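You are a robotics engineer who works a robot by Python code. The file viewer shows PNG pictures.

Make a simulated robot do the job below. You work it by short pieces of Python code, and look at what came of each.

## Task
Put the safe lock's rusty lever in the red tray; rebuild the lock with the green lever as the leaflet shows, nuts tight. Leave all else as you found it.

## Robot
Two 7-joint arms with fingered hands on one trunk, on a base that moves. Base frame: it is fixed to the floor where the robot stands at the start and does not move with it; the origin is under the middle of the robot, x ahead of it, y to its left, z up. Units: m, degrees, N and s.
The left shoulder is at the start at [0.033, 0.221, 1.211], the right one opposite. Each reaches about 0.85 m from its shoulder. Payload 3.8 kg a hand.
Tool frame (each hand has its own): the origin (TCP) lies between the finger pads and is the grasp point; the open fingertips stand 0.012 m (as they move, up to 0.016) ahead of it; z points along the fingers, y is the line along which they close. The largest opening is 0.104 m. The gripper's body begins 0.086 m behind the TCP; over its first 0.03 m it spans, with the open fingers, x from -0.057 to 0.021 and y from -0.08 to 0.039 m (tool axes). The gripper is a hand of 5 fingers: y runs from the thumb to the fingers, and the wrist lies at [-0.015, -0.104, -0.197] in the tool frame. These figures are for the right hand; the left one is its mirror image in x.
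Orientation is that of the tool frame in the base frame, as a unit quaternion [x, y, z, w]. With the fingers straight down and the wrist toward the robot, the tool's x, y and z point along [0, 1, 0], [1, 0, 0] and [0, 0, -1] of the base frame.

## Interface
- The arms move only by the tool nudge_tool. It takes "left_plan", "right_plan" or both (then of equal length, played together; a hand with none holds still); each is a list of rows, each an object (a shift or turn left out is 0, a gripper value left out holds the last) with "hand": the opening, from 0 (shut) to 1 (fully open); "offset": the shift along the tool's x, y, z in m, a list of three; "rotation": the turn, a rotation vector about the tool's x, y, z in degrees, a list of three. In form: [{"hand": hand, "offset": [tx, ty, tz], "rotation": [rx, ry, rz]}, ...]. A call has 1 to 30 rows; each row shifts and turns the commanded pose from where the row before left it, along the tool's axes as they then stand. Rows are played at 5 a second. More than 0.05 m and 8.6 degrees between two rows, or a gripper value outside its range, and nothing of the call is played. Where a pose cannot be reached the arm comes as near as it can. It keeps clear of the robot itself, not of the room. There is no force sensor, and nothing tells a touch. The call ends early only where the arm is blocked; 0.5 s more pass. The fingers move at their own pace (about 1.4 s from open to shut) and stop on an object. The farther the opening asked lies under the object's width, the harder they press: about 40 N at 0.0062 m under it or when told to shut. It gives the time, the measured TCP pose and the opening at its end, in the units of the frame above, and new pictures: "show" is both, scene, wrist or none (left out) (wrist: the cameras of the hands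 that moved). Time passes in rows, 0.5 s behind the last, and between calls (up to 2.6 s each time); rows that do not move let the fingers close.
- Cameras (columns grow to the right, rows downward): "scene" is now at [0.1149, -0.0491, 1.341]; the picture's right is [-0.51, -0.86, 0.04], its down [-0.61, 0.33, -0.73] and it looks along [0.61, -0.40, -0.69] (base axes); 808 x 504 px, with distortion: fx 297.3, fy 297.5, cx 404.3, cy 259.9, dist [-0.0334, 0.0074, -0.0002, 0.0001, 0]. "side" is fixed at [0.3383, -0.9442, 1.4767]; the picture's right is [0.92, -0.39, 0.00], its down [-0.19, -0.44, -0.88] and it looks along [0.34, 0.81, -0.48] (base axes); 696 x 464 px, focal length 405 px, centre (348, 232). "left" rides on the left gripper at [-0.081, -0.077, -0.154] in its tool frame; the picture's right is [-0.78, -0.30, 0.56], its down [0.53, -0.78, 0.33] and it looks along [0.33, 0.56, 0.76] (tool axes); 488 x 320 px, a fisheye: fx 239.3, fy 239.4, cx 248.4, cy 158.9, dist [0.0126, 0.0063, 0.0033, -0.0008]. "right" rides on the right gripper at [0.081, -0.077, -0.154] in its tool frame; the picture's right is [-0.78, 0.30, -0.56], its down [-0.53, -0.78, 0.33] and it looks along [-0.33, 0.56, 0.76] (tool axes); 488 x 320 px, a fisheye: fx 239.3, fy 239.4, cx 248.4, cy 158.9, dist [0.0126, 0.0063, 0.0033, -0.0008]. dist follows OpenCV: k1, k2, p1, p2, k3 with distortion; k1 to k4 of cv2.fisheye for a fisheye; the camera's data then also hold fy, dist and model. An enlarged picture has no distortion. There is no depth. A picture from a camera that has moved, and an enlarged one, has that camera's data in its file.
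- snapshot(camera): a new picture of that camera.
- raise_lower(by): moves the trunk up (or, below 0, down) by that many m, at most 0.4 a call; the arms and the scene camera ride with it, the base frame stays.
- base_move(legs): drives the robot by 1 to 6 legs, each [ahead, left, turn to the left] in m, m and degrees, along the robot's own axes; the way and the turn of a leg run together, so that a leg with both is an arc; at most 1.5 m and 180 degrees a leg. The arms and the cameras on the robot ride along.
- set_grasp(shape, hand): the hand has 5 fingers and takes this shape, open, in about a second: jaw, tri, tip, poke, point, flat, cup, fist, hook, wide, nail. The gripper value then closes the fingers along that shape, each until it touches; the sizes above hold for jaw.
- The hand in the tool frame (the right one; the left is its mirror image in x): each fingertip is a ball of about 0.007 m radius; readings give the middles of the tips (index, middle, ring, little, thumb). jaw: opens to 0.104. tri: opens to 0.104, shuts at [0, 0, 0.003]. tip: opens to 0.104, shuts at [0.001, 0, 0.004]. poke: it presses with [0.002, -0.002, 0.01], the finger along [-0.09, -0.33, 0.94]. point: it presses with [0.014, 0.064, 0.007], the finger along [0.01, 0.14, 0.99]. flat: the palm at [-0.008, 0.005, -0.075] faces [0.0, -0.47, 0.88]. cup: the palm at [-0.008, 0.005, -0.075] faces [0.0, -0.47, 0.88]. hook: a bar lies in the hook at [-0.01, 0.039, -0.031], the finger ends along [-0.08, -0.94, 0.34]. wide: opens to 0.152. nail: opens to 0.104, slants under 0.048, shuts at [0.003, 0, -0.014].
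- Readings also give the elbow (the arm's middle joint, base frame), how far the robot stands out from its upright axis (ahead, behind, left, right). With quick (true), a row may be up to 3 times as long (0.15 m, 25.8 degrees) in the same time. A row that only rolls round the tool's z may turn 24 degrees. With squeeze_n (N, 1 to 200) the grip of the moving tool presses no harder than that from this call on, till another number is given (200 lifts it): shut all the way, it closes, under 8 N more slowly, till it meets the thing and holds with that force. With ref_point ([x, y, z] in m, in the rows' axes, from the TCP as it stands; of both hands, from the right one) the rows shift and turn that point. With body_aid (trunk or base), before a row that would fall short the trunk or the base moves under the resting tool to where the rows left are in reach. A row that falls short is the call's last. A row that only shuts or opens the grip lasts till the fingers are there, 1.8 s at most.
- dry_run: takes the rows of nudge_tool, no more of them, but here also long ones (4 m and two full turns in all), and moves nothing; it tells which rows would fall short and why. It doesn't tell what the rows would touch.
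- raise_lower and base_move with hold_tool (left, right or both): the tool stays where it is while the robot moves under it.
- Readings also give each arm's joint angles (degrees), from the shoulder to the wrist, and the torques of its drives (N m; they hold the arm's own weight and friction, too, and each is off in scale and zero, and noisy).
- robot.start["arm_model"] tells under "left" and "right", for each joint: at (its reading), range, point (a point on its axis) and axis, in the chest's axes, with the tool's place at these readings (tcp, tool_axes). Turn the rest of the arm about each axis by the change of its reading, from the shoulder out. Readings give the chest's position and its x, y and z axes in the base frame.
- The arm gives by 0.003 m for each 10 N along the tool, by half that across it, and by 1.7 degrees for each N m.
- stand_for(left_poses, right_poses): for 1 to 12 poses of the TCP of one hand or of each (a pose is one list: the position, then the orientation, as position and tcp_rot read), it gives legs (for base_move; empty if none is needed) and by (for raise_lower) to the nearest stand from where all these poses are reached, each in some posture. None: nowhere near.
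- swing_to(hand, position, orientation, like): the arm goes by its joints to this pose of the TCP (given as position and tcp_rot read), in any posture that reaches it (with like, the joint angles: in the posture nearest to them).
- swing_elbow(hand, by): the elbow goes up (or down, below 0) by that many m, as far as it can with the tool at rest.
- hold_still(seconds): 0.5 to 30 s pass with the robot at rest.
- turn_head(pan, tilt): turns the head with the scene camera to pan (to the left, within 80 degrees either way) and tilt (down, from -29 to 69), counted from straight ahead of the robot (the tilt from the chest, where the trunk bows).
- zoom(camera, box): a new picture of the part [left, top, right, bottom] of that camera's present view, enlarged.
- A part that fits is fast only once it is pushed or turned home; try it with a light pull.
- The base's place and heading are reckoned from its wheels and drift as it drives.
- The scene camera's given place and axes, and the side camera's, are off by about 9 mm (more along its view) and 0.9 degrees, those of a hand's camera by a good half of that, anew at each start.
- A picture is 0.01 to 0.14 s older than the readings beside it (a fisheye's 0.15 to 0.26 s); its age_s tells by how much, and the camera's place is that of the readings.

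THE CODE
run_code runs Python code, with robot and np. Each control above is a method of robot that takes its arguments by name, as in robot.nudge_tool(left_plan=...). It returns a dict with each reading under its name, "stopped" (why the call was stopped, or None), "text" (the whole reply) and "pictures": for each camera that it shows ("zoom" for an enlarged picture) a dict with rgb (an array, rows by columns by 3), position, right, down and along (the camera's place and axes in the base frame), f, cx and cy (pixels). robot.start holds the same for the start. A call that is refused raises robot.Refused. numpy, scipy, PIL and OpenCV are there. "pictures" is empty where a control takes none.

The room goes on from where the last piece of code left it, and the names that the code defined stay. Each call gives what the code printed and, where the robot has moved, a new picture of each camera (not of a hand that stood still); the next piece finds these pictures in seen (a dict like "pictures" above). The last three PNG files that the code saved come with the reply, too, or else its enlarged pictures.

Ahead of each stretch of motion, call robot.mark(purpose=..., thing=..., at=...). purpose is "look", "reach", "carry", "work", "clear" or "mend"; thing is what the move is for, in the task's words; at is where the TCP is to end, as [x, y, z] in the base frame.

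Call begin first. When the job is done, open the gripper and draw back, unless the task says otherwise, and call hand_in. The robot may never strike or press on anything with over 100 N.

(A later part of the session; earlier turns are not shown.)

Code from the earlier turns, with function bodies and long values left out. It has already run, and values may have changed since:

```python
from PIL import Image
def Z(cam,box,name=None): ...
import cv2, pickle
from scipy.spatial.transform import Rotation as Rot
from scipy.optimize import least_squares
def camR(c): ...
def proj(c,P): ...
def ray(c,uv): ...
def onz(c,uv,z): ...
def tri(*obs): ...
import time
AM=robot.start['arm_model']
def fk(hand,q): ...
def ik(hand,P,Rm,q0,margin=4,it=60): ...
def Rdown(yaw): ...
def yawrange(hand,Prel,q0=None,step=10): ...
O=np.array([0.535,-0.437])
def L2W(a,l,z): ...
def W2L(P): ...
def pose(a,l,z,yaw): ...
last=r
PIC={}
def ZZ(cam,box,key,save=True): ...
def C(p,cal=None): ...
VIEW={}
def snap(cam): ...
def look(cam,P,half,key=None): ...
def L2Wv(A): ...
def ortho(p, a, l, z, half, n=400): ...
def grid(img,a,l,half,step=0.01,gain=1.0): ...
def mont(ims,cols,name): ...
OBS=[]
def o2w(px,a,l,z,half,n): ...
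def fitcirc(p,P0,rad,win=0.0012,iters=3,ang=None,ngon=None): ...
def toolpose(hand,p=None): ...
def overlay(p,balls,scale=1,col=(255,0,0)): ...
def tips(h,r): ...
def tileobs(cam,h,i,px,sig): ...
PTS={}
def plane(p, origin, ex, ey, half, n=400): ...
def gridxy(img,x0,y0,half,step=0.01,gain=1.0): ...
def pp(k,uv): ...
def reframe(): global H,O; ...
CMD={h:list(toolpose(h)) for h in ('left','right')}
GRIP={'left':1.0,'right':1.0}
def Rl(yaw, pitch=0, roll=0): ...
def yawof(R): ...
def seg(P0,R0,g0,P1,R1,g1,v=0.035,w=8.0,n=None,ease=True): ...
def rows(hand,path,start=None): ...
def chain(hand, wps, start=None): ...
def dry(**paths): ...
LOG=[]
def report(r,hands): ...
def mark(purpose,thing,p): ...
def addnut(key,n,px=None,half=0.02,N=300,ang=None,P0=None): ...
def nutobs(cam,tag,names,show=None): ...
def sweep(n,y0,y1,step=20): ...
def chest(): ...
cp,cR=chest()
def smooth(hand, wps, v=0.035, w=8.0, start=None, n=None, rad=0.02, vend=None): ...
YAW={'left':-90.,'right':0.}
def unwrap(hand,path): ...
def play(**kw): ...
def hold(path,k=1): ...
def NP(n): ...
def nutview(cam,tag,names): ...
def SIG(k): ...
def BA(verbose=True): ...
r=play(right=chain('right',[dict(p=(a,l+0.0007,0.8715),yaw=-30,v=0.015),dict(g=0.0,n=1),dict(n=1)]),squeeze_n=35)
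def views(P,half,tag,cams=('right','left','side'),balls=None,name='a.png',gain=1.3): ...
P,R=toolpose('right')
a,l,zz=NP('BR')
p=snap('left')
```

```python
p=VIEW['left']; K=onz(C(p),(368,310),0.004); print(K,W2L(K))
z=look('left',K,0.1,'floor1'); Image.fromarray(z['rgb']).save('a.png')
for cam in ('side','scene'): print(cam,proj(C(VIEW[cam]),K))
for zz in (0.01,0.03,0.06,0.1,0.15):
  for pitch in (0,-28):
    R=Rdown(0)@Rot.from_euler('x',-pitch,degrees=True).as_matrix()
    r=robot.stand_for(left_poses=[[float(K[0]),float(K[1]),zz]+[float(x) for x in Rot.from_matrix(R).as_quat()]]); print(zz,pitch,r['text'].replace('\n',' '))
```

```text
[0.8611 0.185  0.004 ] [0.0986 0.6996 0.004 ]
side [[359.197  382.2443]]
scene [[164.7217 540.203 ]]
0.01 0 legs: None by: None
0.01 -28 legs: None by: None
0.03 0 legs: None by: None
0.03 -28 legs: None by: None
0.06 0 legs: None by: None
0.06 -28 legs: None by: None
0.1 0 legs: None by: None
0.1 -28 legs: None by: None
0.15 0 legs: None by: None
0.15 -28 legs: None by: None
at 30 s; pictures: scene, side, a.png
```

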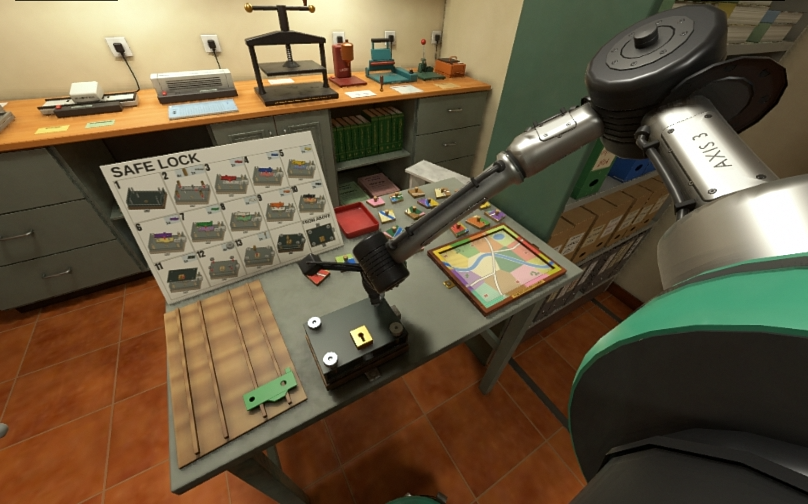

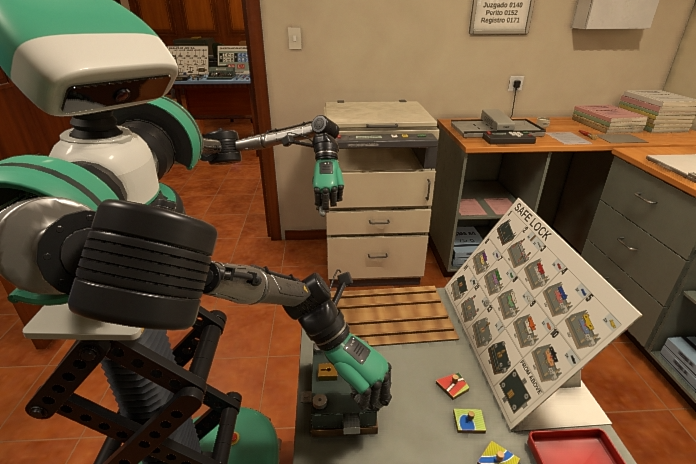

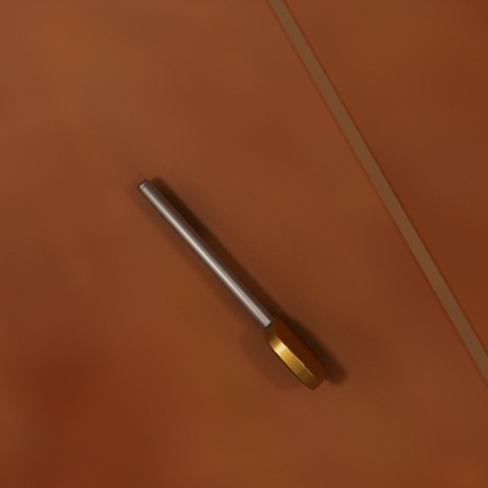

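```python
def sf(P,R,hand='left'):
    r=robot.stand_for(**{hand+'_poses':[[float(x) for x in P]+[float(x) for x in Rot.from_matrix(R).as_quat()]]}); return r
for zz in (0.5,0.4,0.3,0.25,0.2,0.17):
  for pitch in (0,-28):
    R=Rdown(0)@Rot.from_euler('x',-pitch,degrees=True).as_matrix()
    r=sf([0.3,0.5,zz],R); print(zz,pitch,r['text'].replace('\n',' '))
# own model: lowest TCP for the chest as it is, lowered by 0.285
from scipy.optimize import minimize
m=AM['left']; rg=np.array(m['range'])
for name,tp in dict(tcp=(0,0,0),tip=(0,0,0.004),point=(-0.014,0.064,0.0),flat=(0,0.106,-0.019)).items():
    best=None
    for s in range(6):
        q0=np.array([0,10,0,10,0,0,0.])+np.random.randn(7)*10
        f=minimize(lambda q:(cR@(fk('left',q)[0]+fk('left',q)[1]@np.array(tp)))[2],np.clip(q0,rg[:,0],rg[:,1]),bounds=rg,method='L-BFGS-B',options=dict(ftol=1e-12,gtol=1e-9))
        if best is None or f.fun<best.fun: best=f
    print(name,1.2143-0.285+best.fun,best.x.round(0),(cR@fk('left',best.x)[1]).round(2).tolist())
```

```text
0.5 0 legs: [[-0.075, 0.15, 0.0]] by: -0.2
0.5 -28 legs: [[-0.075, 0.075, 0.0]] by: -0.2
0.4 0 legs: [[-0.075, 0.225, 0.0]] by: -0.2
0.4 -28 legs: [[-0.075, 0.15, 0.0]] by: -0.2
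0.3 0 legs: [[-0.225, 0.375, 0.0]] by: -0.2
0.3 -28 legs: [[-0.15, 0.3, 0.0]] by: -0.2
0.25 0 legs: [[-0.3, 0.375, 0.0]] by: -0.2
0.25 -28 legs: [[-0.3, 0.375, 0.0]] by: -0.2
0.2 0 legs: [[-0.3, 0.375, 0.0]] by: -0.2
0.2 -28 legs: [[-0.225, 0.3, 0.0]] by: -0.2
0.17 0 legs: None by: None
0.17 -28 legs: None by: None
tcp 0.07997486491901751 [  4.  -6.  82.  11.  78.   7. -54.] [[-1.0, 0.0, -0.08], [0.04, 0.88, -0.47], [0.07, -0.47, -0.88]]
tip 0.07643984497897205 [  3.  -5.  71.  11.  74.   8. -51.] [[-0.97, 0.19, -0.17], [0.25, 0.87, -0.43], [0.07, -0.46, -0.89]]
point 0.04267450192720057 [  4.  -6.  84.  11.  61.  -8. 100.] [[0.69, -0.5, 0.53], [-0.72, -0.58, 0.39], [0.11, -0.65, -0.76]]
flat 0.027480008571583392 [  3.  -6.  72.  11.  73. -14.  36.] [[-0.33, -0.62, 0.71], [-0.94, 0.17, -0.28], [0.05, -0.76, -0.65]]
at 30 s; pictures: scene, side
```

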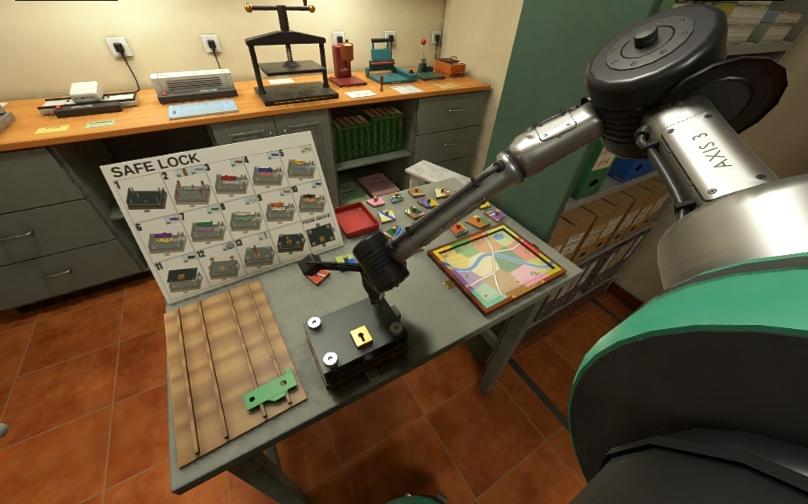

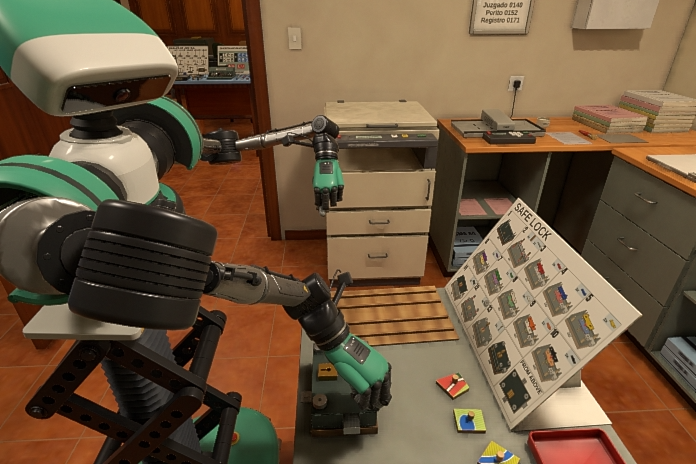

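```python
BP=np.array([0.184,-0.1602]); BH=-19.4
def B2W(x,y,z):
    h=np.radians(BH); return np.array([BP[0]+x*np.cos(h)-y*np.sin(h),BP[1]+x*np.sin(h)+y*np.cos(h),z])
for (x,y) in ((0.05,0.36),(0.2,0.33),(0.35,0.25),(0.5,0.22)):
  for zz in (0.2,0.13,0.09,0.05,0.01):
    R=Rdown(BH)@Rot.from_euler('x',28,degrees=True).as_matrix()
    r=robot.dry_run(left_plan=rows('left',[(B2W(x,y,zz),R,0.5)])); t=r['text'].split('\nleft fing')[0]; print(x,y,zz,t[t.find('('):])
```

```text
0.05 0.36 0.2 (row 1: the arm is stretched; short by 0.208 m and 23.0 degrees; the last pose is in reach with the trunk moved by -0.25 m; with body_aid the robot looks for a place from which the rows are in reach)
0.05 0.36 0.13 (row 1: the arm is stretched; short by 0.286 m and 29.0 degrees; the last pose is in reach with the trunk moved by -0.25 m; with body_aid the robot looks for a place from which the rows are in reach)
0.05 0.36 0.09 (row 1: the arm is stretched; short by 0.33 m and 32.0 degrees; no clear posture reaches the last pose from here; with body_aid the robot looks for a place from which the rows are in reach)
0.05 0.36 0.05 (row 1: the arm is stretched; short by 0.375 m and 35.0 degrees; no clear posture reaches the last pose from here; with body_aid the robot looks for a place from which the rows are in reach)
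0.05 0.36 0.01 (row 1: the arm is stretched; short by 0.421 m and 38.0 degrees; no clear posture reaches the last pose from here; with body_aid the robot looks for a place from which the rows are in reach)
0.2 0.33 0.2 (row 1: the arm is stretched; short by 0.224 m and 26.0 degrees; the last pose is in reach with the trunk moved by -0.2 m; with body_aid the robot looks for a place from which the rows are in reach)
0.2 0.33 0.13 (row 1: the arm is stretched; short by 0.303 m and 32.0 degrees; the last pose is in reach with the trunk moved by -0.25 m; with body_aid the robot looks for a place from which the rows are in reach)
0.2 0.33 0.09 (row 1: the arm is stretched; short by 0.347 m and 35.0 degrees; the last pose is in reach with the trunk moved by -0.25 m; with body_aid the robot looks for a place from which the rows are in reach)
0.2 0.33 0.05 (row 1: the arm is stretched; short by 0.391 m and 38.0 degrees; no clear posture reaches the last pose from here; with body_aid the robot looks for a place from which the rows are in reach)
0.2 0.33 0.01 (row 1: the arm is stretched; short by 0.435 m and 41.0 degrees; no clear posture reaches the last pose from here; with body_aid the robot looks for a place from which the rows are in reach)
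0.35 0.25 0.2 (row 1: the arm is stretched; short by 0.263 m and 31.0 degrees; the last pose is in reach with the trunk moved by -0.25 m; with body_aid the robot looks for a place from which the rows are in reach)
0.35 0.25 0.13 (row 1: the arm is stretched; short by 0.336 m and 36.0 degrees; the last pose is in reach with the trunk moved by -0.25 m; with body_aid the robot looks for a place from which the rows are in reach)
0.35 0.25 0.09 (row 1: the arm is stretched; short by 0.379 m and 39.0 degrees; no clear posture reaches the last pose from here; with body_aid the robot looks for a place from which the rows are in reach)
0.35 0.25 0.05 (row 1: the arm is stretched; short by 0.421 m and 42.0 degrees; no clear posture reaches the last pose from here; with body_aid the robot looks for a place from which the rows are in reach)
0.35 0.25 0.01 (row 1: the arm is stretched; short by 0.465 m and 44.0 degrees; no clear posture reaches the last pose from here; with body_aid the robot looks for a place from which the rows are in reach)
0.5 0.22 0.2 (row 1: the arm is stretched; short by 0.336 m and 39.0 degrees; the last pose is in reach with the trunk moved by -0.25 m; with body_aid the robot looks for a place from which the rows are in reach)
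0.5 0.22 0.13 (row 1: the arm is stretched; short by 0.404 m and 43.0 degrees; no clear posture reaches the last pose from here; with body_aid the robot looks for a place from which the rows are in reach)
0.5 0.22 0.09 (row 1: the arm is stretched; short by 0.442 m and 45.0 degrees; no clear posture reaches the last pose from here; with body_aid the robot looks for a place from which the rows are in reach)
0.5 0.22 0.05 (row 1: the arm is stretched; short by 0.483 m and 47.0 degrees; no clear posture reaches the last pose from here; with body_aid the robot looks for a place from which the rows are in reach)
0.5 0.22 0.01 (row 1: the arm is stretched; short by 0.523 m and 50.0 degrees; no clear posture reaches the last pose from here; with body_aid the robot looks for a place from which the rows are in reach)
at 30 s; pictures: scene, side
```

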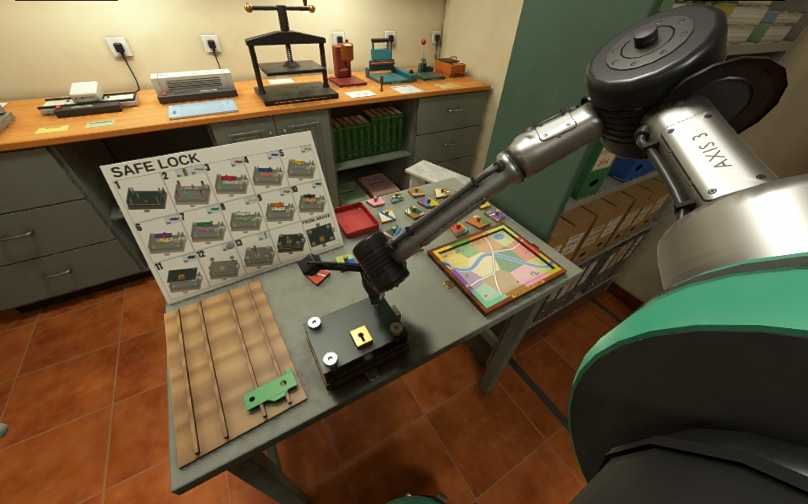

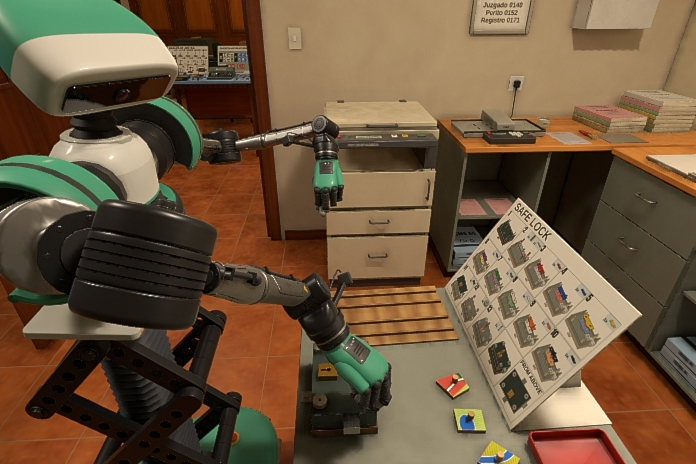

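```python
import re
def need(x,y,zz,pitch=-28,yaw=0,hand='left'):
    R=Rdown(BH+yaw)@Rot.from_euler('x',-pitch,degrees=True).as_matrix()
    t=robot.dry_run(**{hand+'_plan':rows(hand,[(B2W(x,y,zz),R,0.5)])})['text']
    m=re.search(r'trunk moved by (-?[\d.]+)',t)
    return float(m.group(1)) if m else (0.0 if ('every row' in t or 'another posture' in t) else -9)
t0=time.time()
def lowest(x,y,by,lo=0.0,hi=0.4,**k):
    for i in range(7):
        mid=(lo+hi)/2
        if need(x,y,mid,**k)>=by-1e-6: hi=mid
        else: lo=mid
    return round(hi,3)
for by in (-0.25,-0.2,-0.15):
    print(by,[(x,lowest(x,0.33,by)) for x in (0.1,0.2,0.3,0.42)],time.time()-t0)
```

```text
-0.25 [(0.1, 0.084), (0.2, 0.084), (0.3, 0.106), (0.42, 0.153)] 8.970945835113525
-0.2 [(0.1, 0.194), (0.2, 0.2), (0.3, 0.228), (0.42, 0.288)] 15.872156858444214
-0.15 [(0.1, 0.256), (0.2, 0.269), (0.3, 0.3), (0.42, 0.366)] 22.720848560333252
at 30 s; pictures: scene, side
```

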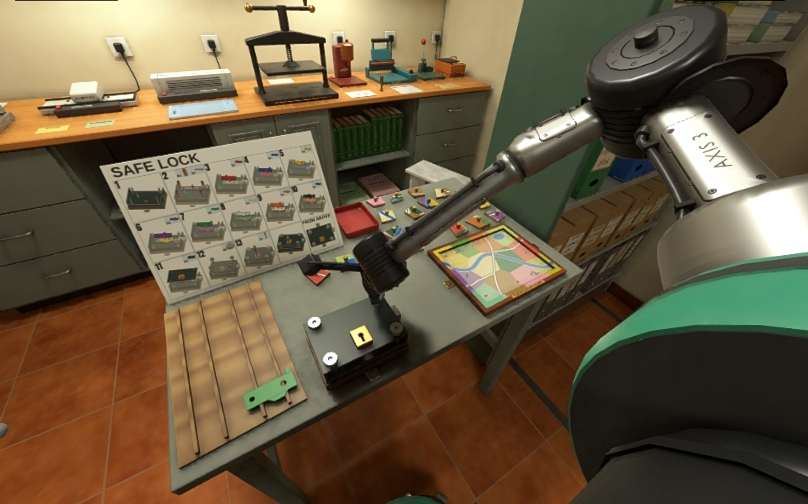

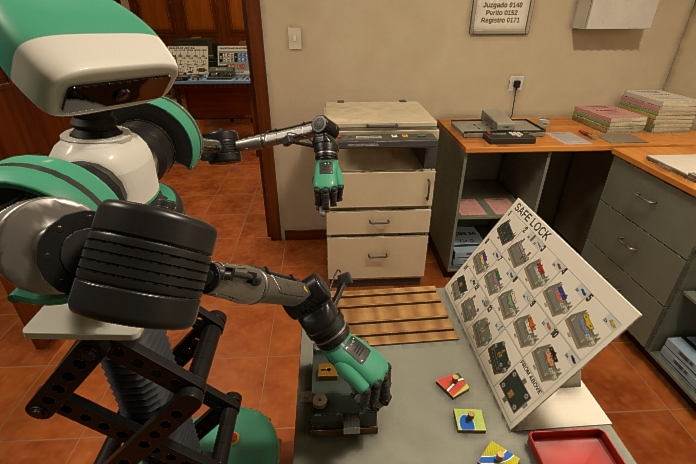

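```python
for by in (0,-0.05,-0.1):
    print(by,[(x,lowest(x,0.33,by,0.25,0.5)) for x in (0.1,0.3)])
print([(y,lowest(0.15,y,-0.25,0.0,0.2)) for y in (0.22,0.28,0.33,0.4)])
print([(p,lowest(0.15,0.33,-0.25,0.0,0.2,pitch=p)) for p in (-45,-28,-10,0)])
print([(round(zz,2),need(0.15,0.33,zz)) for zz in np.arange(0.08,0.45,0.02)])
print(robot.dry_run(left_plan=rows('left',[(B2W(0.15,0.33,0.06),Rdown(BH)@Rot.from_euler('x',28,degrees=True).as_matrix(),0.5)]))['text'])
```

```text
0 [(0.1, 0.375), (0.3, 0.436)]
-0.05 [(0.1, 0.371), (0.3, 0.43)]
-0.1 [(0.1, 0.314), (0.3, 0.365)]
[(0.22, 0.2), (0.28, 0.073), (0.33, 0.081), (0.4, 0.1)]
[(-45, 0.097), (-28, 0.081), (-10, 0.094), (0, 0.114)]
[(np.float64(0.08), -9), (np.float64(0.1), -0.25), (np.float64(0.12), -0.25), (np.float64(0.14), -0.25), (np.float64(0.16), -0.25), (np.float64(0.18), -0.25), (np.float64(0.2), -0.2), (np.float64(0.22), -0.2), (np.float64(0.24), -0.2), (np.float64(0.26), -0.15), (np.float64(0.28), -0.15), (np.float64(0.3), -0.15), (np.float64(0.32), -0.1), (np.float64(0.34), -0.1), (np.float64(0.36), -0.1), (np.float64(0.38), -0.05), (np.float64(0.4), 0.0), (np.float64(0.42), 0.0), (np.float64(0.44), 0.0)]
left hand would fall short: row 1 (row 1: the arm is stretched; short by 0.37 m and 36.0 degrees; no clear posture reaches the last pose from here; with body_aid the robot looks for a place from which the rows are in reach)
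left fingertips at the last pose, as now bent (base frame): [[0.425, 0.1, 0.069], [0.43, 0.114, 0.073], [0.469, 0.115, 0.12], [0.474, 0.126, 0.125], [0.462, 0.091, 0.061]]
at 30 s; pictures: scene, side
```

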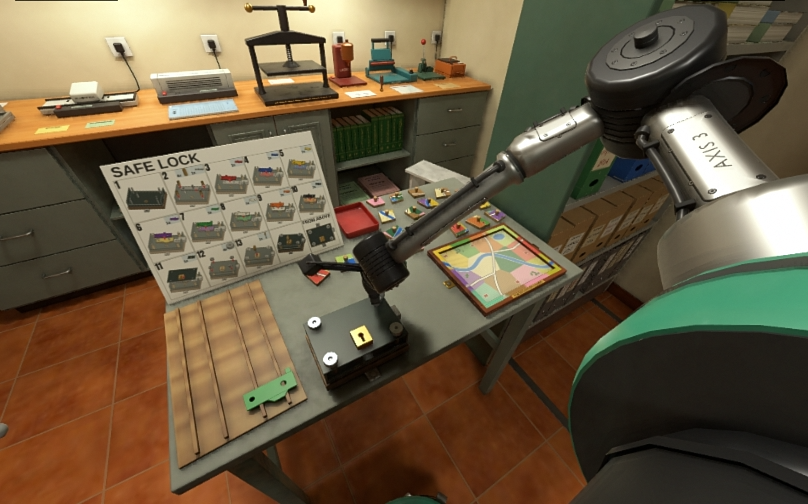

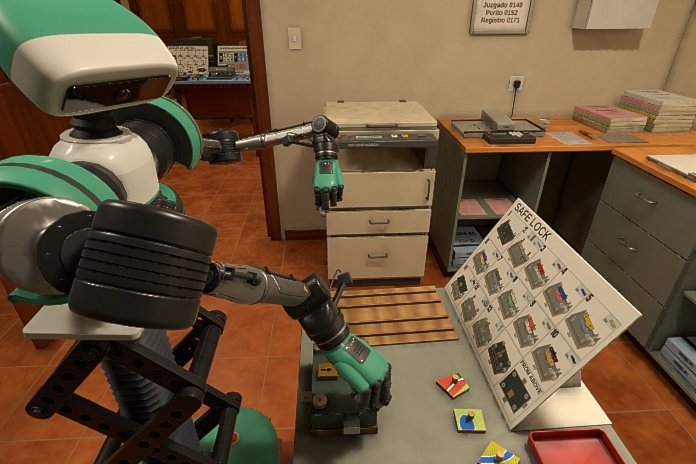

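```python
for yaw in (0,90,180,-90):
    print(yaw,[((x,y),lowest(x,y,-0.25,0.04,0.168,pitch=-20,yaw=yaw)) for x,y in ((0.15,0.24),(0.15,0.27),(0.15,0.30),(0.08,0.26))])
snap('scene');snap('side');snap('left')
G=(-0.025,0.17,0.817)
for c in ('scene','side','left'): look(c,L2W(*G),0.065,'green1_'+c)
mont([grid(ortho(PIC['green1_'+c],*G,0.06,600),G[0],G[1],0.06,gain=1.3) for c in ('scene','left')],2,'a.png')
mont([PIC['green1_'+c]['rgb'] for c in ('scene','left')],2,'b.png')
```

```text
0 [((0.15, 0.24), 0.168), ((0.15, 0.27), 0.168), ((0.15, 0.3), 0.078), ((0.08, 0.26), 0.168)]
90 [((0.15, 0.24), 0.168), ((0.15, 0.27), 0.168), ((0.15, 0.3), 0.128), ((0.08, 0.26), 0.168)]
180 [((0.15, 0.24), 0.168), ((0.15, 0.27), 0.168), ((0.15, 0.3), 0.168), ((0.08, 0.26), 0.168)]
-90 [((0.15, 0.24), 0.168), ((0.15, 0.27), 0.168), ((0.15, 0.3), 0.168), ((0.08, 0.26), 0.168)]
at 30 s; pictures: scene, side, a.png, b.png
```

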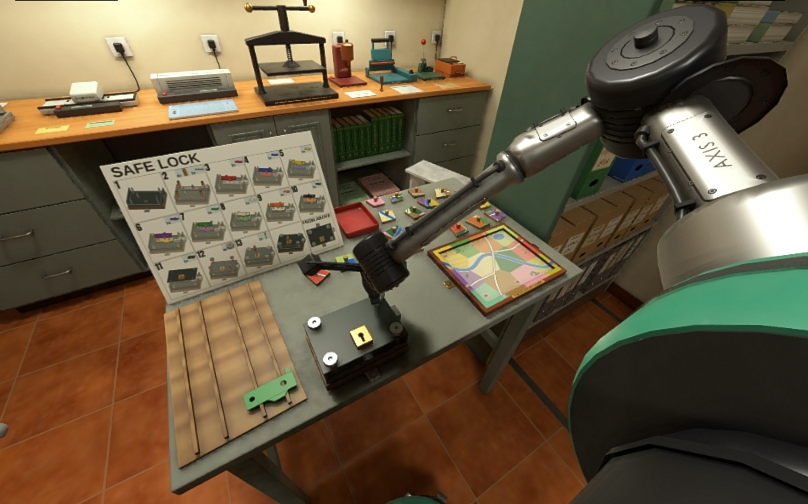

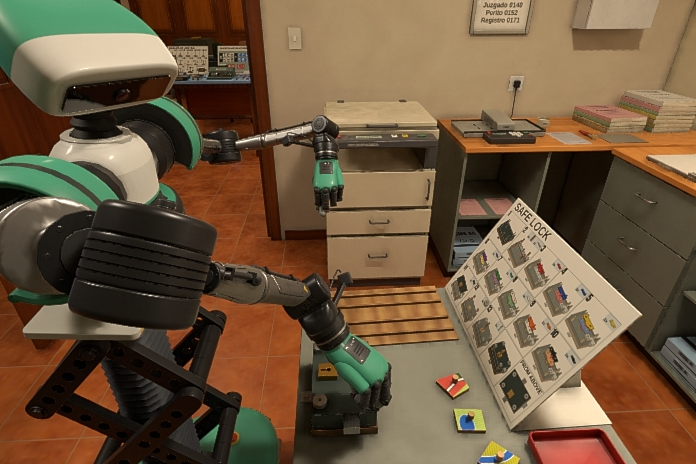

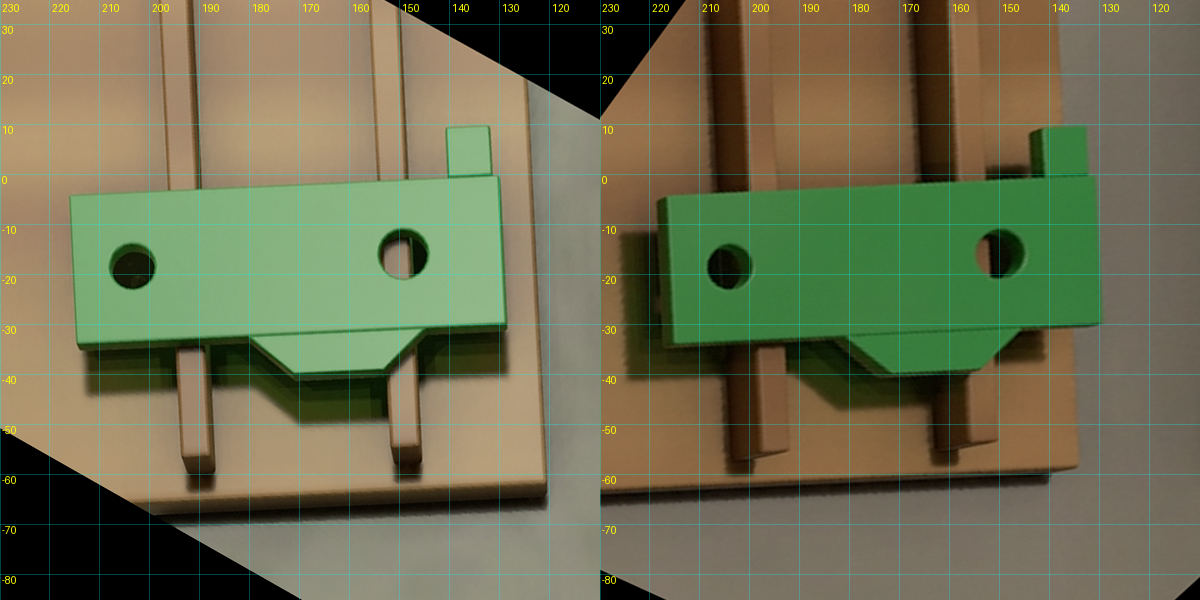

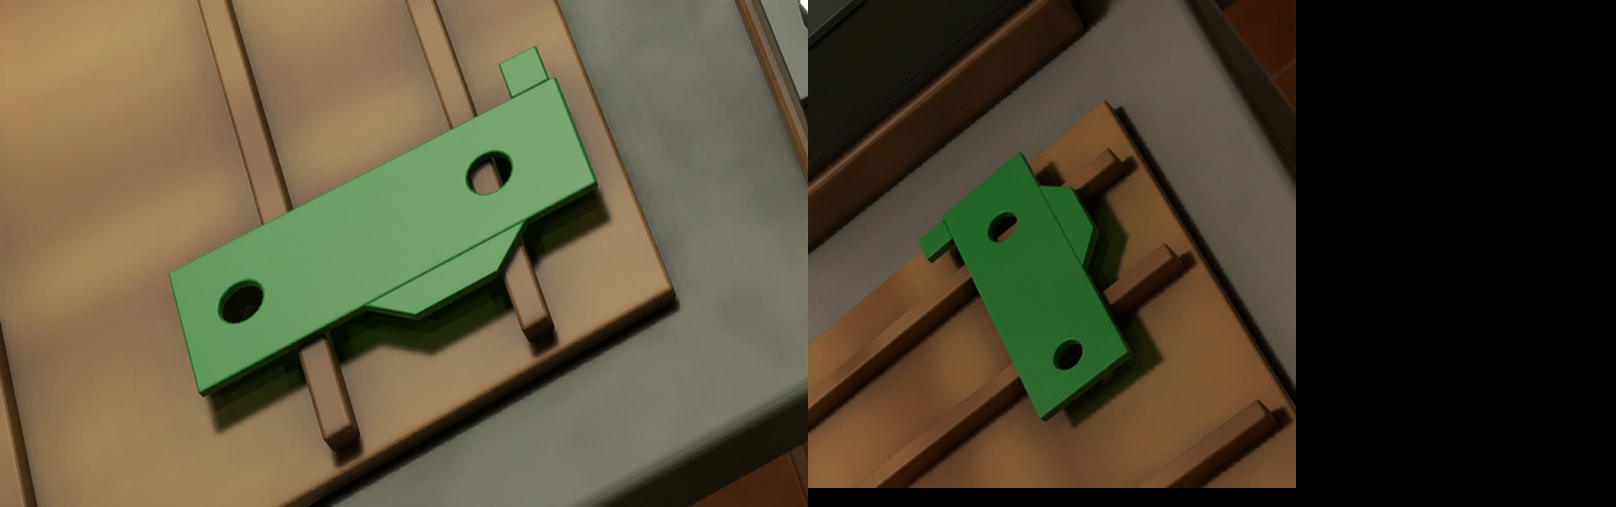

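```python
def meas_nut(key,n,px=None,ang=None,zz=None):
    p=PIC[key]; a,l,z0=NP(n); z0=zz or z0
    P0=o2w(px,a,l,z0,0.02,300) if px else L2W(a,l,z0)
    P,rr,e=fitcirc(p,P0,0.0117,ang=ang); return proj(C(p),P)[0],P,rr,e
ob=[]
for n,px in (('BL',(134,162)),('FR',(122,153))):
    uv,P,rr,e=meas_nut(f'right8_{n}',n,px); ob.append((f'right8_{n}',n,uv)); print(n,W2L(P)*1000,rr,e)
a,l,z0=NP('BR'); ob.append(('right8_BR','BR',proj(C(PIC['right8_BR']),o2w((121,159),a,l,z0,0.02,300))[0]))
def pnp_t(ob,rot=False):
    def res(x):
        out=[]
        for k,n,uv in ob:
            c=C(PIC[k]); X=PTS['n'+n] if isinstance(n,str) else n
            Pt=toolpose(c['cam'],PIC[k])[0]
            X2=Rot.from_rotvec(x[3:]).inv().apply(X-x[:3]-Pt)+Pt
            out.append((proj(c,X2)[0]-uv)/c['f']*np.linalg.norm(X-c['position'])/0.0002)
        return np.r_[np.concatenate(out),x[3:]/np.radians(0.4 if rot else 1e-4)]
    f=least_squares(res,np.zeros(6),x_scale=0.001); 
    print('hand is off its data by',np.round((W2L(np.r_[O,0]+f.x[:3]))*1000,1),'rot',np.round(np.degrees(f.x[3:]),2),'res',np.round(f.fun[:-3]*0.2,2)); return f.x
pnp_t(ob);pnp_t(ob,True)
ob6=[(k,n[1:],uv) for k,n,uv in OBS if k.startswith('right6')]; pnp_t(ob6)
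```

```text
BL [ 40.7082  66.4819 872.6388] 0.011491909717053212 0.09290638021866929
FR [-42.3454 -60.4127 872.7056] 0.012158017805228176 0.1431644764740489
hand is off its data by [ 1.1 -2.5  1.8] rot [ 0. -0. -0.] res [-0.   -0.06 -0.01  0.    0.01  0.08]
hand is off its data by [ 1.  -2.5  1.8] rot [ 0.05 -0.02 -0.02] res [-0.01 -0.01  0.01 -0.03  0.01  0.05]
hand is off its data by [-0.   0.1  0.1] rot [0. 0. 0.] res [-0.01  0.02 -0.11  0.24 -0.05  0.06  0.18 -0.36]
at 30 s; pictures: none, as the robot has not moved
```

```python
def roll(hand,y1,w=18,start=None,y0=None,g=None):
    P,R=start or CMD[hand]; y0=YAW[hand] if y0 is None else y0; g=GRIP[hand] if g is None else g
    D=y1-y0; n=max(1,int(np.ceil(abs(D)/w+1.0-1e-6)))
    if n<=2: wts=np.ones(n)
    else: wts=np.r_[0.5,np.ones(n-2),0.5]
    s=np.cumsum(wts)/wts.sum()
    return [(P,R@Rot.from_euler('z',-D*t,degrees=True).as_matrix(),g) for t in s]
_look=look
def look(cam,P,half,key=None):
    z=_look(cam,P,half,key); z['t']=last['time']
    if cam in CMD: z['cmd']=CMD[cam][0].copy()
    return z
a,l,_=NP('BR')
mark("work","nut at the back right",(a,l,0.872))
pr=roll('right',170,w=14)
pl=[(CMD['left'][0],CMD['left'][1],0.5)]*len(pr)
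r=play(right=hold(pr,1),left=pl,squeeze_n=15); print(r['right_fingertips'],r['right_joint torques'],r['right_elbow'])
views(PTS['nBR'],0.025,'g9',cams=('right','left','side'),gain=1.6)
z=look('left',K,0.12,'floor2'); Image.fromarray(z['rgb']).save('b.png')
```

```text
left t 33.1 at [-32.3 419.8 990.1] yaw -89.6 err mm [ 0.3 -0.9  0.1] deg [ 0.32 -0.1   0.2 ] w 0.0516 q [27.3, 65.6, -14.2, 109.9, 104.6, -89.2, -60.1]
right t 33.1 at [ 40.5 -70.3 872.8] yaw 123.1 err mm [-1.5 -6.7  1.3] deg [ -0.3    0.12 -46.95] w 0.0013 q [-65.7, 146.5, 29.7, 77.0, -14.8, 65.0, 56.2]
[[0.0076, 0.0078, 0.0027], [-0.01, -0.0091, -0.0059], [-0.0248, -0.0039, -0.0664], [-0.0356, -0.0042, -0.0704], [0.0085, 0.0009, -0.0001]] [11.08, 4.68, 8.3, -1.09, 2.64, -0.37, -0.07] [0.3254, -0.6031, 1.2691]
at 33 s; pictures: scene, right, left, side, a.png, b.png
```

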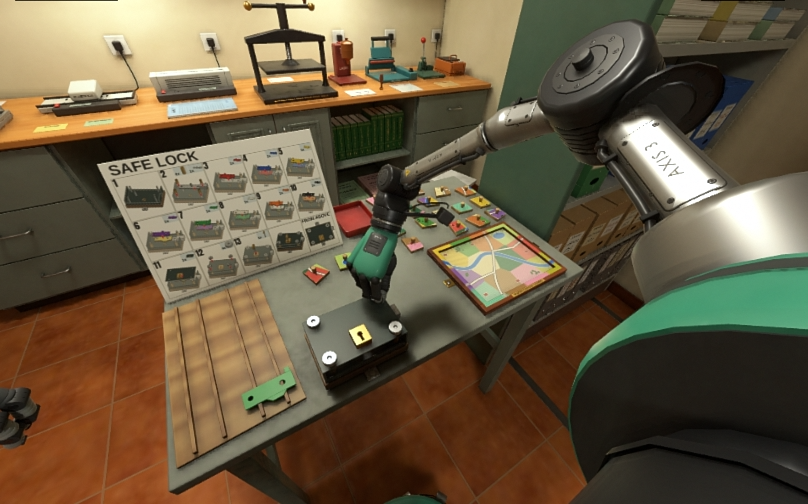

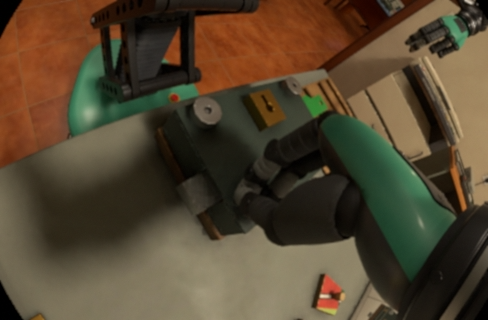

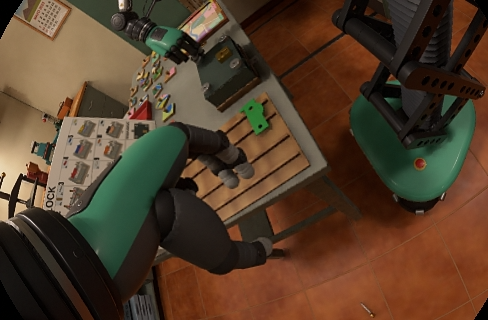

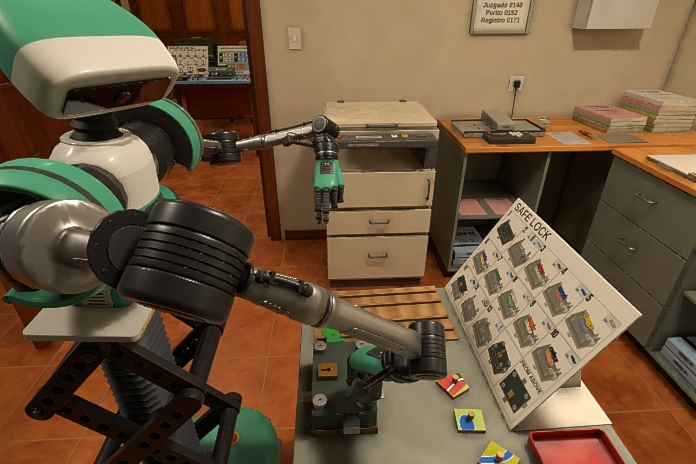

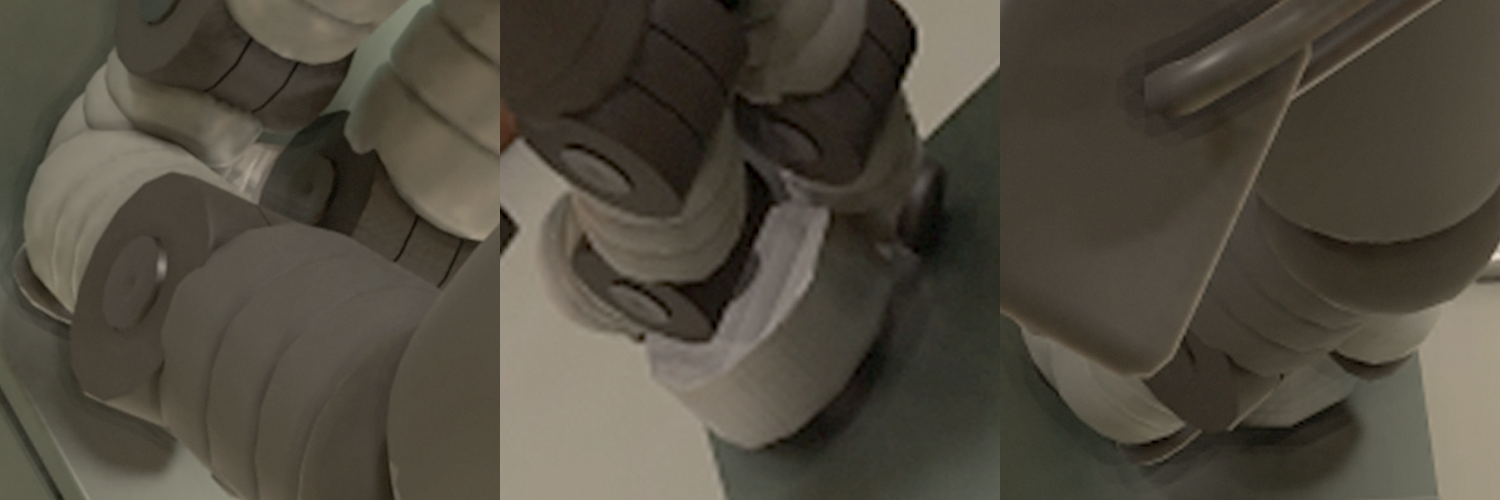

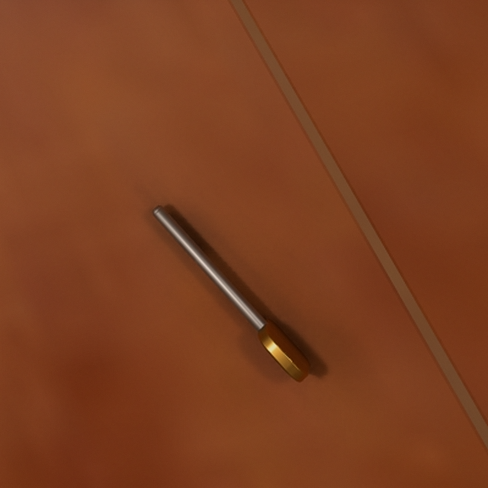

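```python
print(LOG[-1])
```

```text
time: 33.1
left_position: [0.644, -0.0345, 0.9899]
left_tcp_rot: [0.986, -0.166, 0.0, -0.002]
left_gripper_width: 0.0516
left_shape: tri
left_fingertips: [[-0.0087, 0.0327, 0.0041], [0.0084, 0.0329, 0.004], [0.0251, -0.007, -0.0554], [0.0361, -0.0086, -0.0615], [0.0, -0.0334, 0.0029]]
left_joint angles: [27.3, 65.6, -14.2, 109.9, 104.6, -89.2, -60.1]
left_joint torques: [8.12, 6.53, 9.79, 2.51, 0.83, 0.27, -0.1]
left_elbow: [0.4472, 0.2586, 1.101]
right_position: [0.5486, -0.5206, 0.8739]
right_tcp_rot: [-0.117, 0.993, -0.002, -0.001]
right_gripper_width: 0.0013
right_shape: tri
right_fingertips: [[0.0076, 0.0078, 0.0027], [-0.01, -0.0091, -0.0059], [-0.0248, -0.0039, -0.0664], [-0.0356, -0.0042, -0.0704], [0.0085, 0.0009, -0.0001]]
right_joint angles: [-65.7, 146.5, 29.7, 77.0, -14.8, 65.0, 56.2]
right_joint torques: [11.08, 4.68, 8.3, -1.09, 2.64, -0.37, -0.07]
right_elbow: [0.3254, -0.6031, 1.2691]
right hand out of reach, approached as far as the arm can: row 13 (row 13: joint 1, 2 at its end (1 is at the shoulder); short by 0.001 m and 13.0 degrees)
left joints allow a turn about the tool's z of: [130.0, -210.0]
right joints allow a turn about the tool's z of: [180.0, 0.0]
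trunk travel left (down, up): [-0.285, 0.171]
robot x, y, heading: [0.184, -0.1602, -19.4]
stands out: [0.581, 0.373, 0.559, 0.447]
chest position: [0.1786, -0.1605, 1.2118]
chest axes: [[0.941, -0.3287, -0.0801], [0.3299, 0.944, 0.0013], [0.0752, -0.0276, 0.9968]]
head pan, tilt: [-31.0, 39.6]
at 33 s; pictures: none, as the robot has not moved
```

```python
cp,cR=np.array([0.178,-0.158,1.2135]),np.array([[0.9412,-0.3289,-0.0782],[0.3298,0.944,0.0],[0.0739,-0.0257,0.9969]]).T
def ikw(hand,P,R,q0,dz=0,**k): return ik(hand,cR.T@(P-cp-np.array([0,0,dz])),cR.T@R,q0,**k)
def elbow(hand,q,dz=0): return W2L(cp+np.array([0,0,dz])+cR@fk(hand,q)[2][3])
rng=np.random.default_rng(0)
for dz in (0,0.08):
  for n in ('BR','FL'):
    a,l,_=NP(n); P=L2W(a,l,0.874); out=[]
    for q2 in (20,40,60,80):
      for s in (1,-1):
        q,e=ikw('right',P,Rl(60),[40,q2,-50+q2*0.5,100,60*s if s>0 else -120,-80*s,0],dz,it=100)
        if e>1e-3: continue
        ends=[]
        for sg in (-1,1):
            qq=q.copy(); y=60
            for k in range(20):
                q3,e=ikw('right',P,Rl(y+sg*10),qq,dz,it=25,margin=6)
                if e>1e-3 or np.abs(q3-qq).max()>30: break
                y+=sg*10; qq=q3
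            ends.append((y,qq.round(0).astype(int).tolist()))
        print(dz,n,q.round(0),'elbow',elbow('right',q,dz).round(2),ends)
```

```text
0 BR [ 23.  50. -23. 105.  74. -69. -35.] elbow [-0.3  -0.29  1.03] [(-80, [18, -14, -7, 102, -53, -109, 69]), (200, [85, 30, -99, 69, 100, -109, -160])]
0 BR [  16.   18.    3.  105. -130.   95.  131.] elbow [-0.3  -0.16  0.95] [(20, [7, 10, 3, 119, -158, 86, 166]), (260, [93, 33, -111, 93, -104, 103, -18])]
0 BR [ 24.  51. -25. 105.  75. -68. -35.] elbow [-0.3  -0.29  1.04] [(-80, [18, -14, -7, 102, -53, -109, 69]), (200, [85, 30, -99, 69, 100, -109, -160])]
0 BR [  16.   23.    0.  105. -126.   91.  134.] elbow [-0.3  -0.19  0.95] [(20, [7, 10, 3, 119, -158, 86, 166]), (260, [93, 33, -111, 93, -104, 103, -18])]
0 BR [ 25.  52. -26. 105.  76. -66. -34.] elbow [-0.3  -0.3   1.04] [(-80, [18, -14, -7, 102, -53, -109, 69]), (200, [85, 30, -99, 69, 100, -109, -160])]
0 BR [  16.   25.   -2.  105. -124.   89.  135.] elbow [-0.3  -0.2   0.96] [(20, [7, 10, 3, 119, -158, 86, 166]), (260, [93, 33, -111, 93, -104, 103, -18])]
0 BR [-62. 121.  37. 105. 126. -23. -46.] elbow [-0.22 -0.31  1.26] [(40, [-46, 141, 10, 113, 133, 3, -22]), (80, [-60, 131, 30, 96, 158, -35, -87])]
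0 BR [  17.   32.   -7.  105. -119.   84.  139.] elbow [-0.31 -0.23  0.97] [(20, [7, 10, 3, 119, -158, 86, 166]), (260, [93, 33, -111, 93, -104, 103, -18])]
0 FL [ 20.  45. -35. 125.  54. -68. -10.] elbow [-0.3  -0.27  1.01] [(-60, [1, -17, -31, 115, -58, -109, 66]), (240, [88, 18, -105, 92, 93, -109, -163])]
0 FL [   3.    2.   -8.  125. -150.   96.  140.] elbow [-0.37 -0.08  0.92] [(40, [0, 12, -15, 130, -158, 86, 166]), (260, [90, 18, -109, 99, -95, 108, 3])]
0 FL [ 21.  45. -36. 125.  54. -68. -10.] elbow [-0.3  -0.27  1.01] [(-60, [1, -17, -31, 115, -58, -109, 66]), (240, [88, 18, -105, 92, 93, -109, -163])]
0 FL [   4.   11.  -12.  125. -144.   92.  146.] elbow [-0.36 -0.12  0.92] [(40, [0, 12, -15, 130, -158, 86, 166]), (260, [90, 18, -109, 99, -95, 108, 3])]
0 FL [ 22.  47. -37. 125.  55. -67.  -9.] elbow [-0.3  -0.27  1.02] [(-60, [1, -17, -31, 115, -58, -109, 66]), (240, [88, 18, -105, 92, 93, -109, -163])]
0 FL [   6.   17.  -14.  125. -141.   89.  150.] elbow [-0.35 -0.15  0.93] [(40, [0, 12, -15, 130, -158, 86, 166]), (260, [90, 18, -109, 99, -95, 108, 3])]
0 FL [ 23.  48. -39. 125.  55. -66.  -8.] elbow [-0.3  -0.28  1.02] [(-60, [1, -17, -31, 115, -58, -109, 66]), (240, [88, 18, -105, 92, 93, -109, -163])]
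0 FL [  13.   36.  -26.  125. -130.   76.  164.] elbow [-0.32 -0.24  0.97] [(40, [0, 12, -15, 130, -158, 86, 166]), (260, [90, 18, -109, 99, -95, 108, 3])]
0.08 BR [ 20.  46. -28.  97.  72. -60. -43.] elbow [-0.31 -0.28  1.09] [(-100, [21, -15, -3, 84, -52, -109, 95]), (200, [69, 25, -85, 58, 83, -109, -165])]
0.08 BR [  12.   16.    2.   97. -132.   84.  123.] elbow [-0.32 -0.16  1.02] [(20, [2, 12, 0, 110, -158, 71, 164]), (260, [76, 31, -101, 84, -118, 103, -21])]
0.08 BR [ 21.  47. -29.  97.  73. -59. -42.] elbow [-0.3  -0.28  1.1 ] [(-100, [21, -15, -3, 84, -52, -109, 95]), (200, [69, 25, -85, 58, 83, -109, -165])]
0.08 BR [  12.   21.   -2.   97. -128.   81.  126.] elbow [-0.32 -0.18  1.02] [(20, [2, 12, 0, 110, -158, 71, 164]), (260, [76, 31, -101, 84, -118, 103, -21])]
0.08 BR [ 21.  48. -30.  97.  74. -59. -42.] elbow [-0.3  -0.28  1.1 ] [(-100, [21, -15, -3, 84, -52, -109, 95]), (200, [69, 25, -85, 58, 83, -109, -165])]
0.08 BR [  12.   23.   -4.   97. -126.   80.  127.] elbow [-0.32 -0.19  1.03] [(20, [2, 13, -1, 110, -157, 71, 166]), (260, [76, 31, -101, 84, -118, 103, -21])]
0.08 BR [ 23.  50. -32.  97.  75. -57. -42.] elbow [-0.3  -0.28  1.11] [(-100, [21, -15, -3, 84, -52, -109, 95]), (200, [69, 25, -85, 58, 83, -109, -165])]
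0.08 BR [  12.   22.   -3.   97. -127.   80.  126.] elbow [-0.32 -0.18  1.03] [(20, [2, 12, 0, 110, -158, 71, 164]), (260, [76, 31, -101, 84, -118, 103, -21])]
0.08 FL [ 15.  43. -39. 116.  49. -58. -16.] elbow [-0.32 -0.26  1.07] [(-70, [3, -10, -32, 102, -48, -109, 87]), (230, [71, 17, -97, 81, 81, -109, -161])]
0.08 FL [  -3.    2.   -8.  116. -151.   84.  132.] elbow [-0.4  -0.08  1.  ] [(40, [-5, 16, -18, 121, -158, 70, 165]), (260, [76, 16, -105, 90, -109, 107, 0])]
0.08 FL [ 15.  43. -39. 116.  49. -58. -16.] elbow [-0.32 -0.26  1.07] [(-70, [3, -10, -32, 102, -48, -109, 87]), (230, [71, 17, -97, 81, 81, -109, -161])]
0.08 FL [  -2.   10.  -12.  116. -146.   80.  138.] elbow [-0.39 -0.12  1.  ] [(40, [-5, 16, -18, 121, -158, 70, 165]), (260, [76, 16, -105, 90, -109, 107, 0])]
0.08 FL [ 16.  44. -41. 116.  50. -57. -15.] elbow [-0.32 -0.26  1.08] [(-70, [3, -10, -32, 102, -48, -109, 87]), (230, [71, 17, -97, 81, 81, -109, -161])]
0.08 FL [  -0.   16.  -15.  116. -143.   77.  142.] elbow [-0.38 -0.15  1.01] [(40, [-5, 16, -18, 121, -158, 70, 165]), (260, [76, 16, -105, 90, -109, 107, 0])]
0.08 FL [ 18.  45. -43. 116.  50. -56. -14.] elbow [-0.31 -0.27  1.08] [(-70, [3, -10, -32, 102, -49, -109, 87]), (230, [71, 17, -97, 81, 81, -109, -161])]
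0.08 FL [   2.   23.  -20.  116. -139.   73.  148.] elbow [-0.37 -0.18  1.02] [(40, [-5, 17, -19, 121, -158, 70, 166]), (260, [76, 16, -105, 90, -109, 107, 0])]
at 33 s; pictures: none, as the robot has not moved
```

```python
a,l,_=NP('BR')
mark("mend","nut at the back right",(a,l,0.98))
r=robot.nudge_tool(right_plan=[{'hand':0.42,'rotation':[0,0,8]},{'hand':0.42},{'hand':0.42}]); last=r; print(r['text'][:0],r['stopped'],[x for x in r['text'].split('\n') if 'reach' in x])
snap('right'); P,R=toolpose('right'); print(W2L(P),yawof(R),r['right_fingertips'],r['right_gripper_width'],r['right_joint angles'])
views(PTS['nBR'],0.03,'g10',cams=('right','left','scene'),gain=1.6)
```

```text
None []
[ 0.0427 -0.0629  0.8745] 115.3070817260159 [[0.0075, 0.0285, 0.0037], [-0.0092, 0.0446, 0.0041], [-0.0249, -0.0067, -0.0556], [-0.0367, -0.0079, -0.0614], [-0.0002, -0.031, 0.0039]] 0.0508 [-64.2, 144.4, 28.9, 80.2, -12.6, 59.7, 60.6]
at 34 s; pictures: scene, right, side, a.png
```

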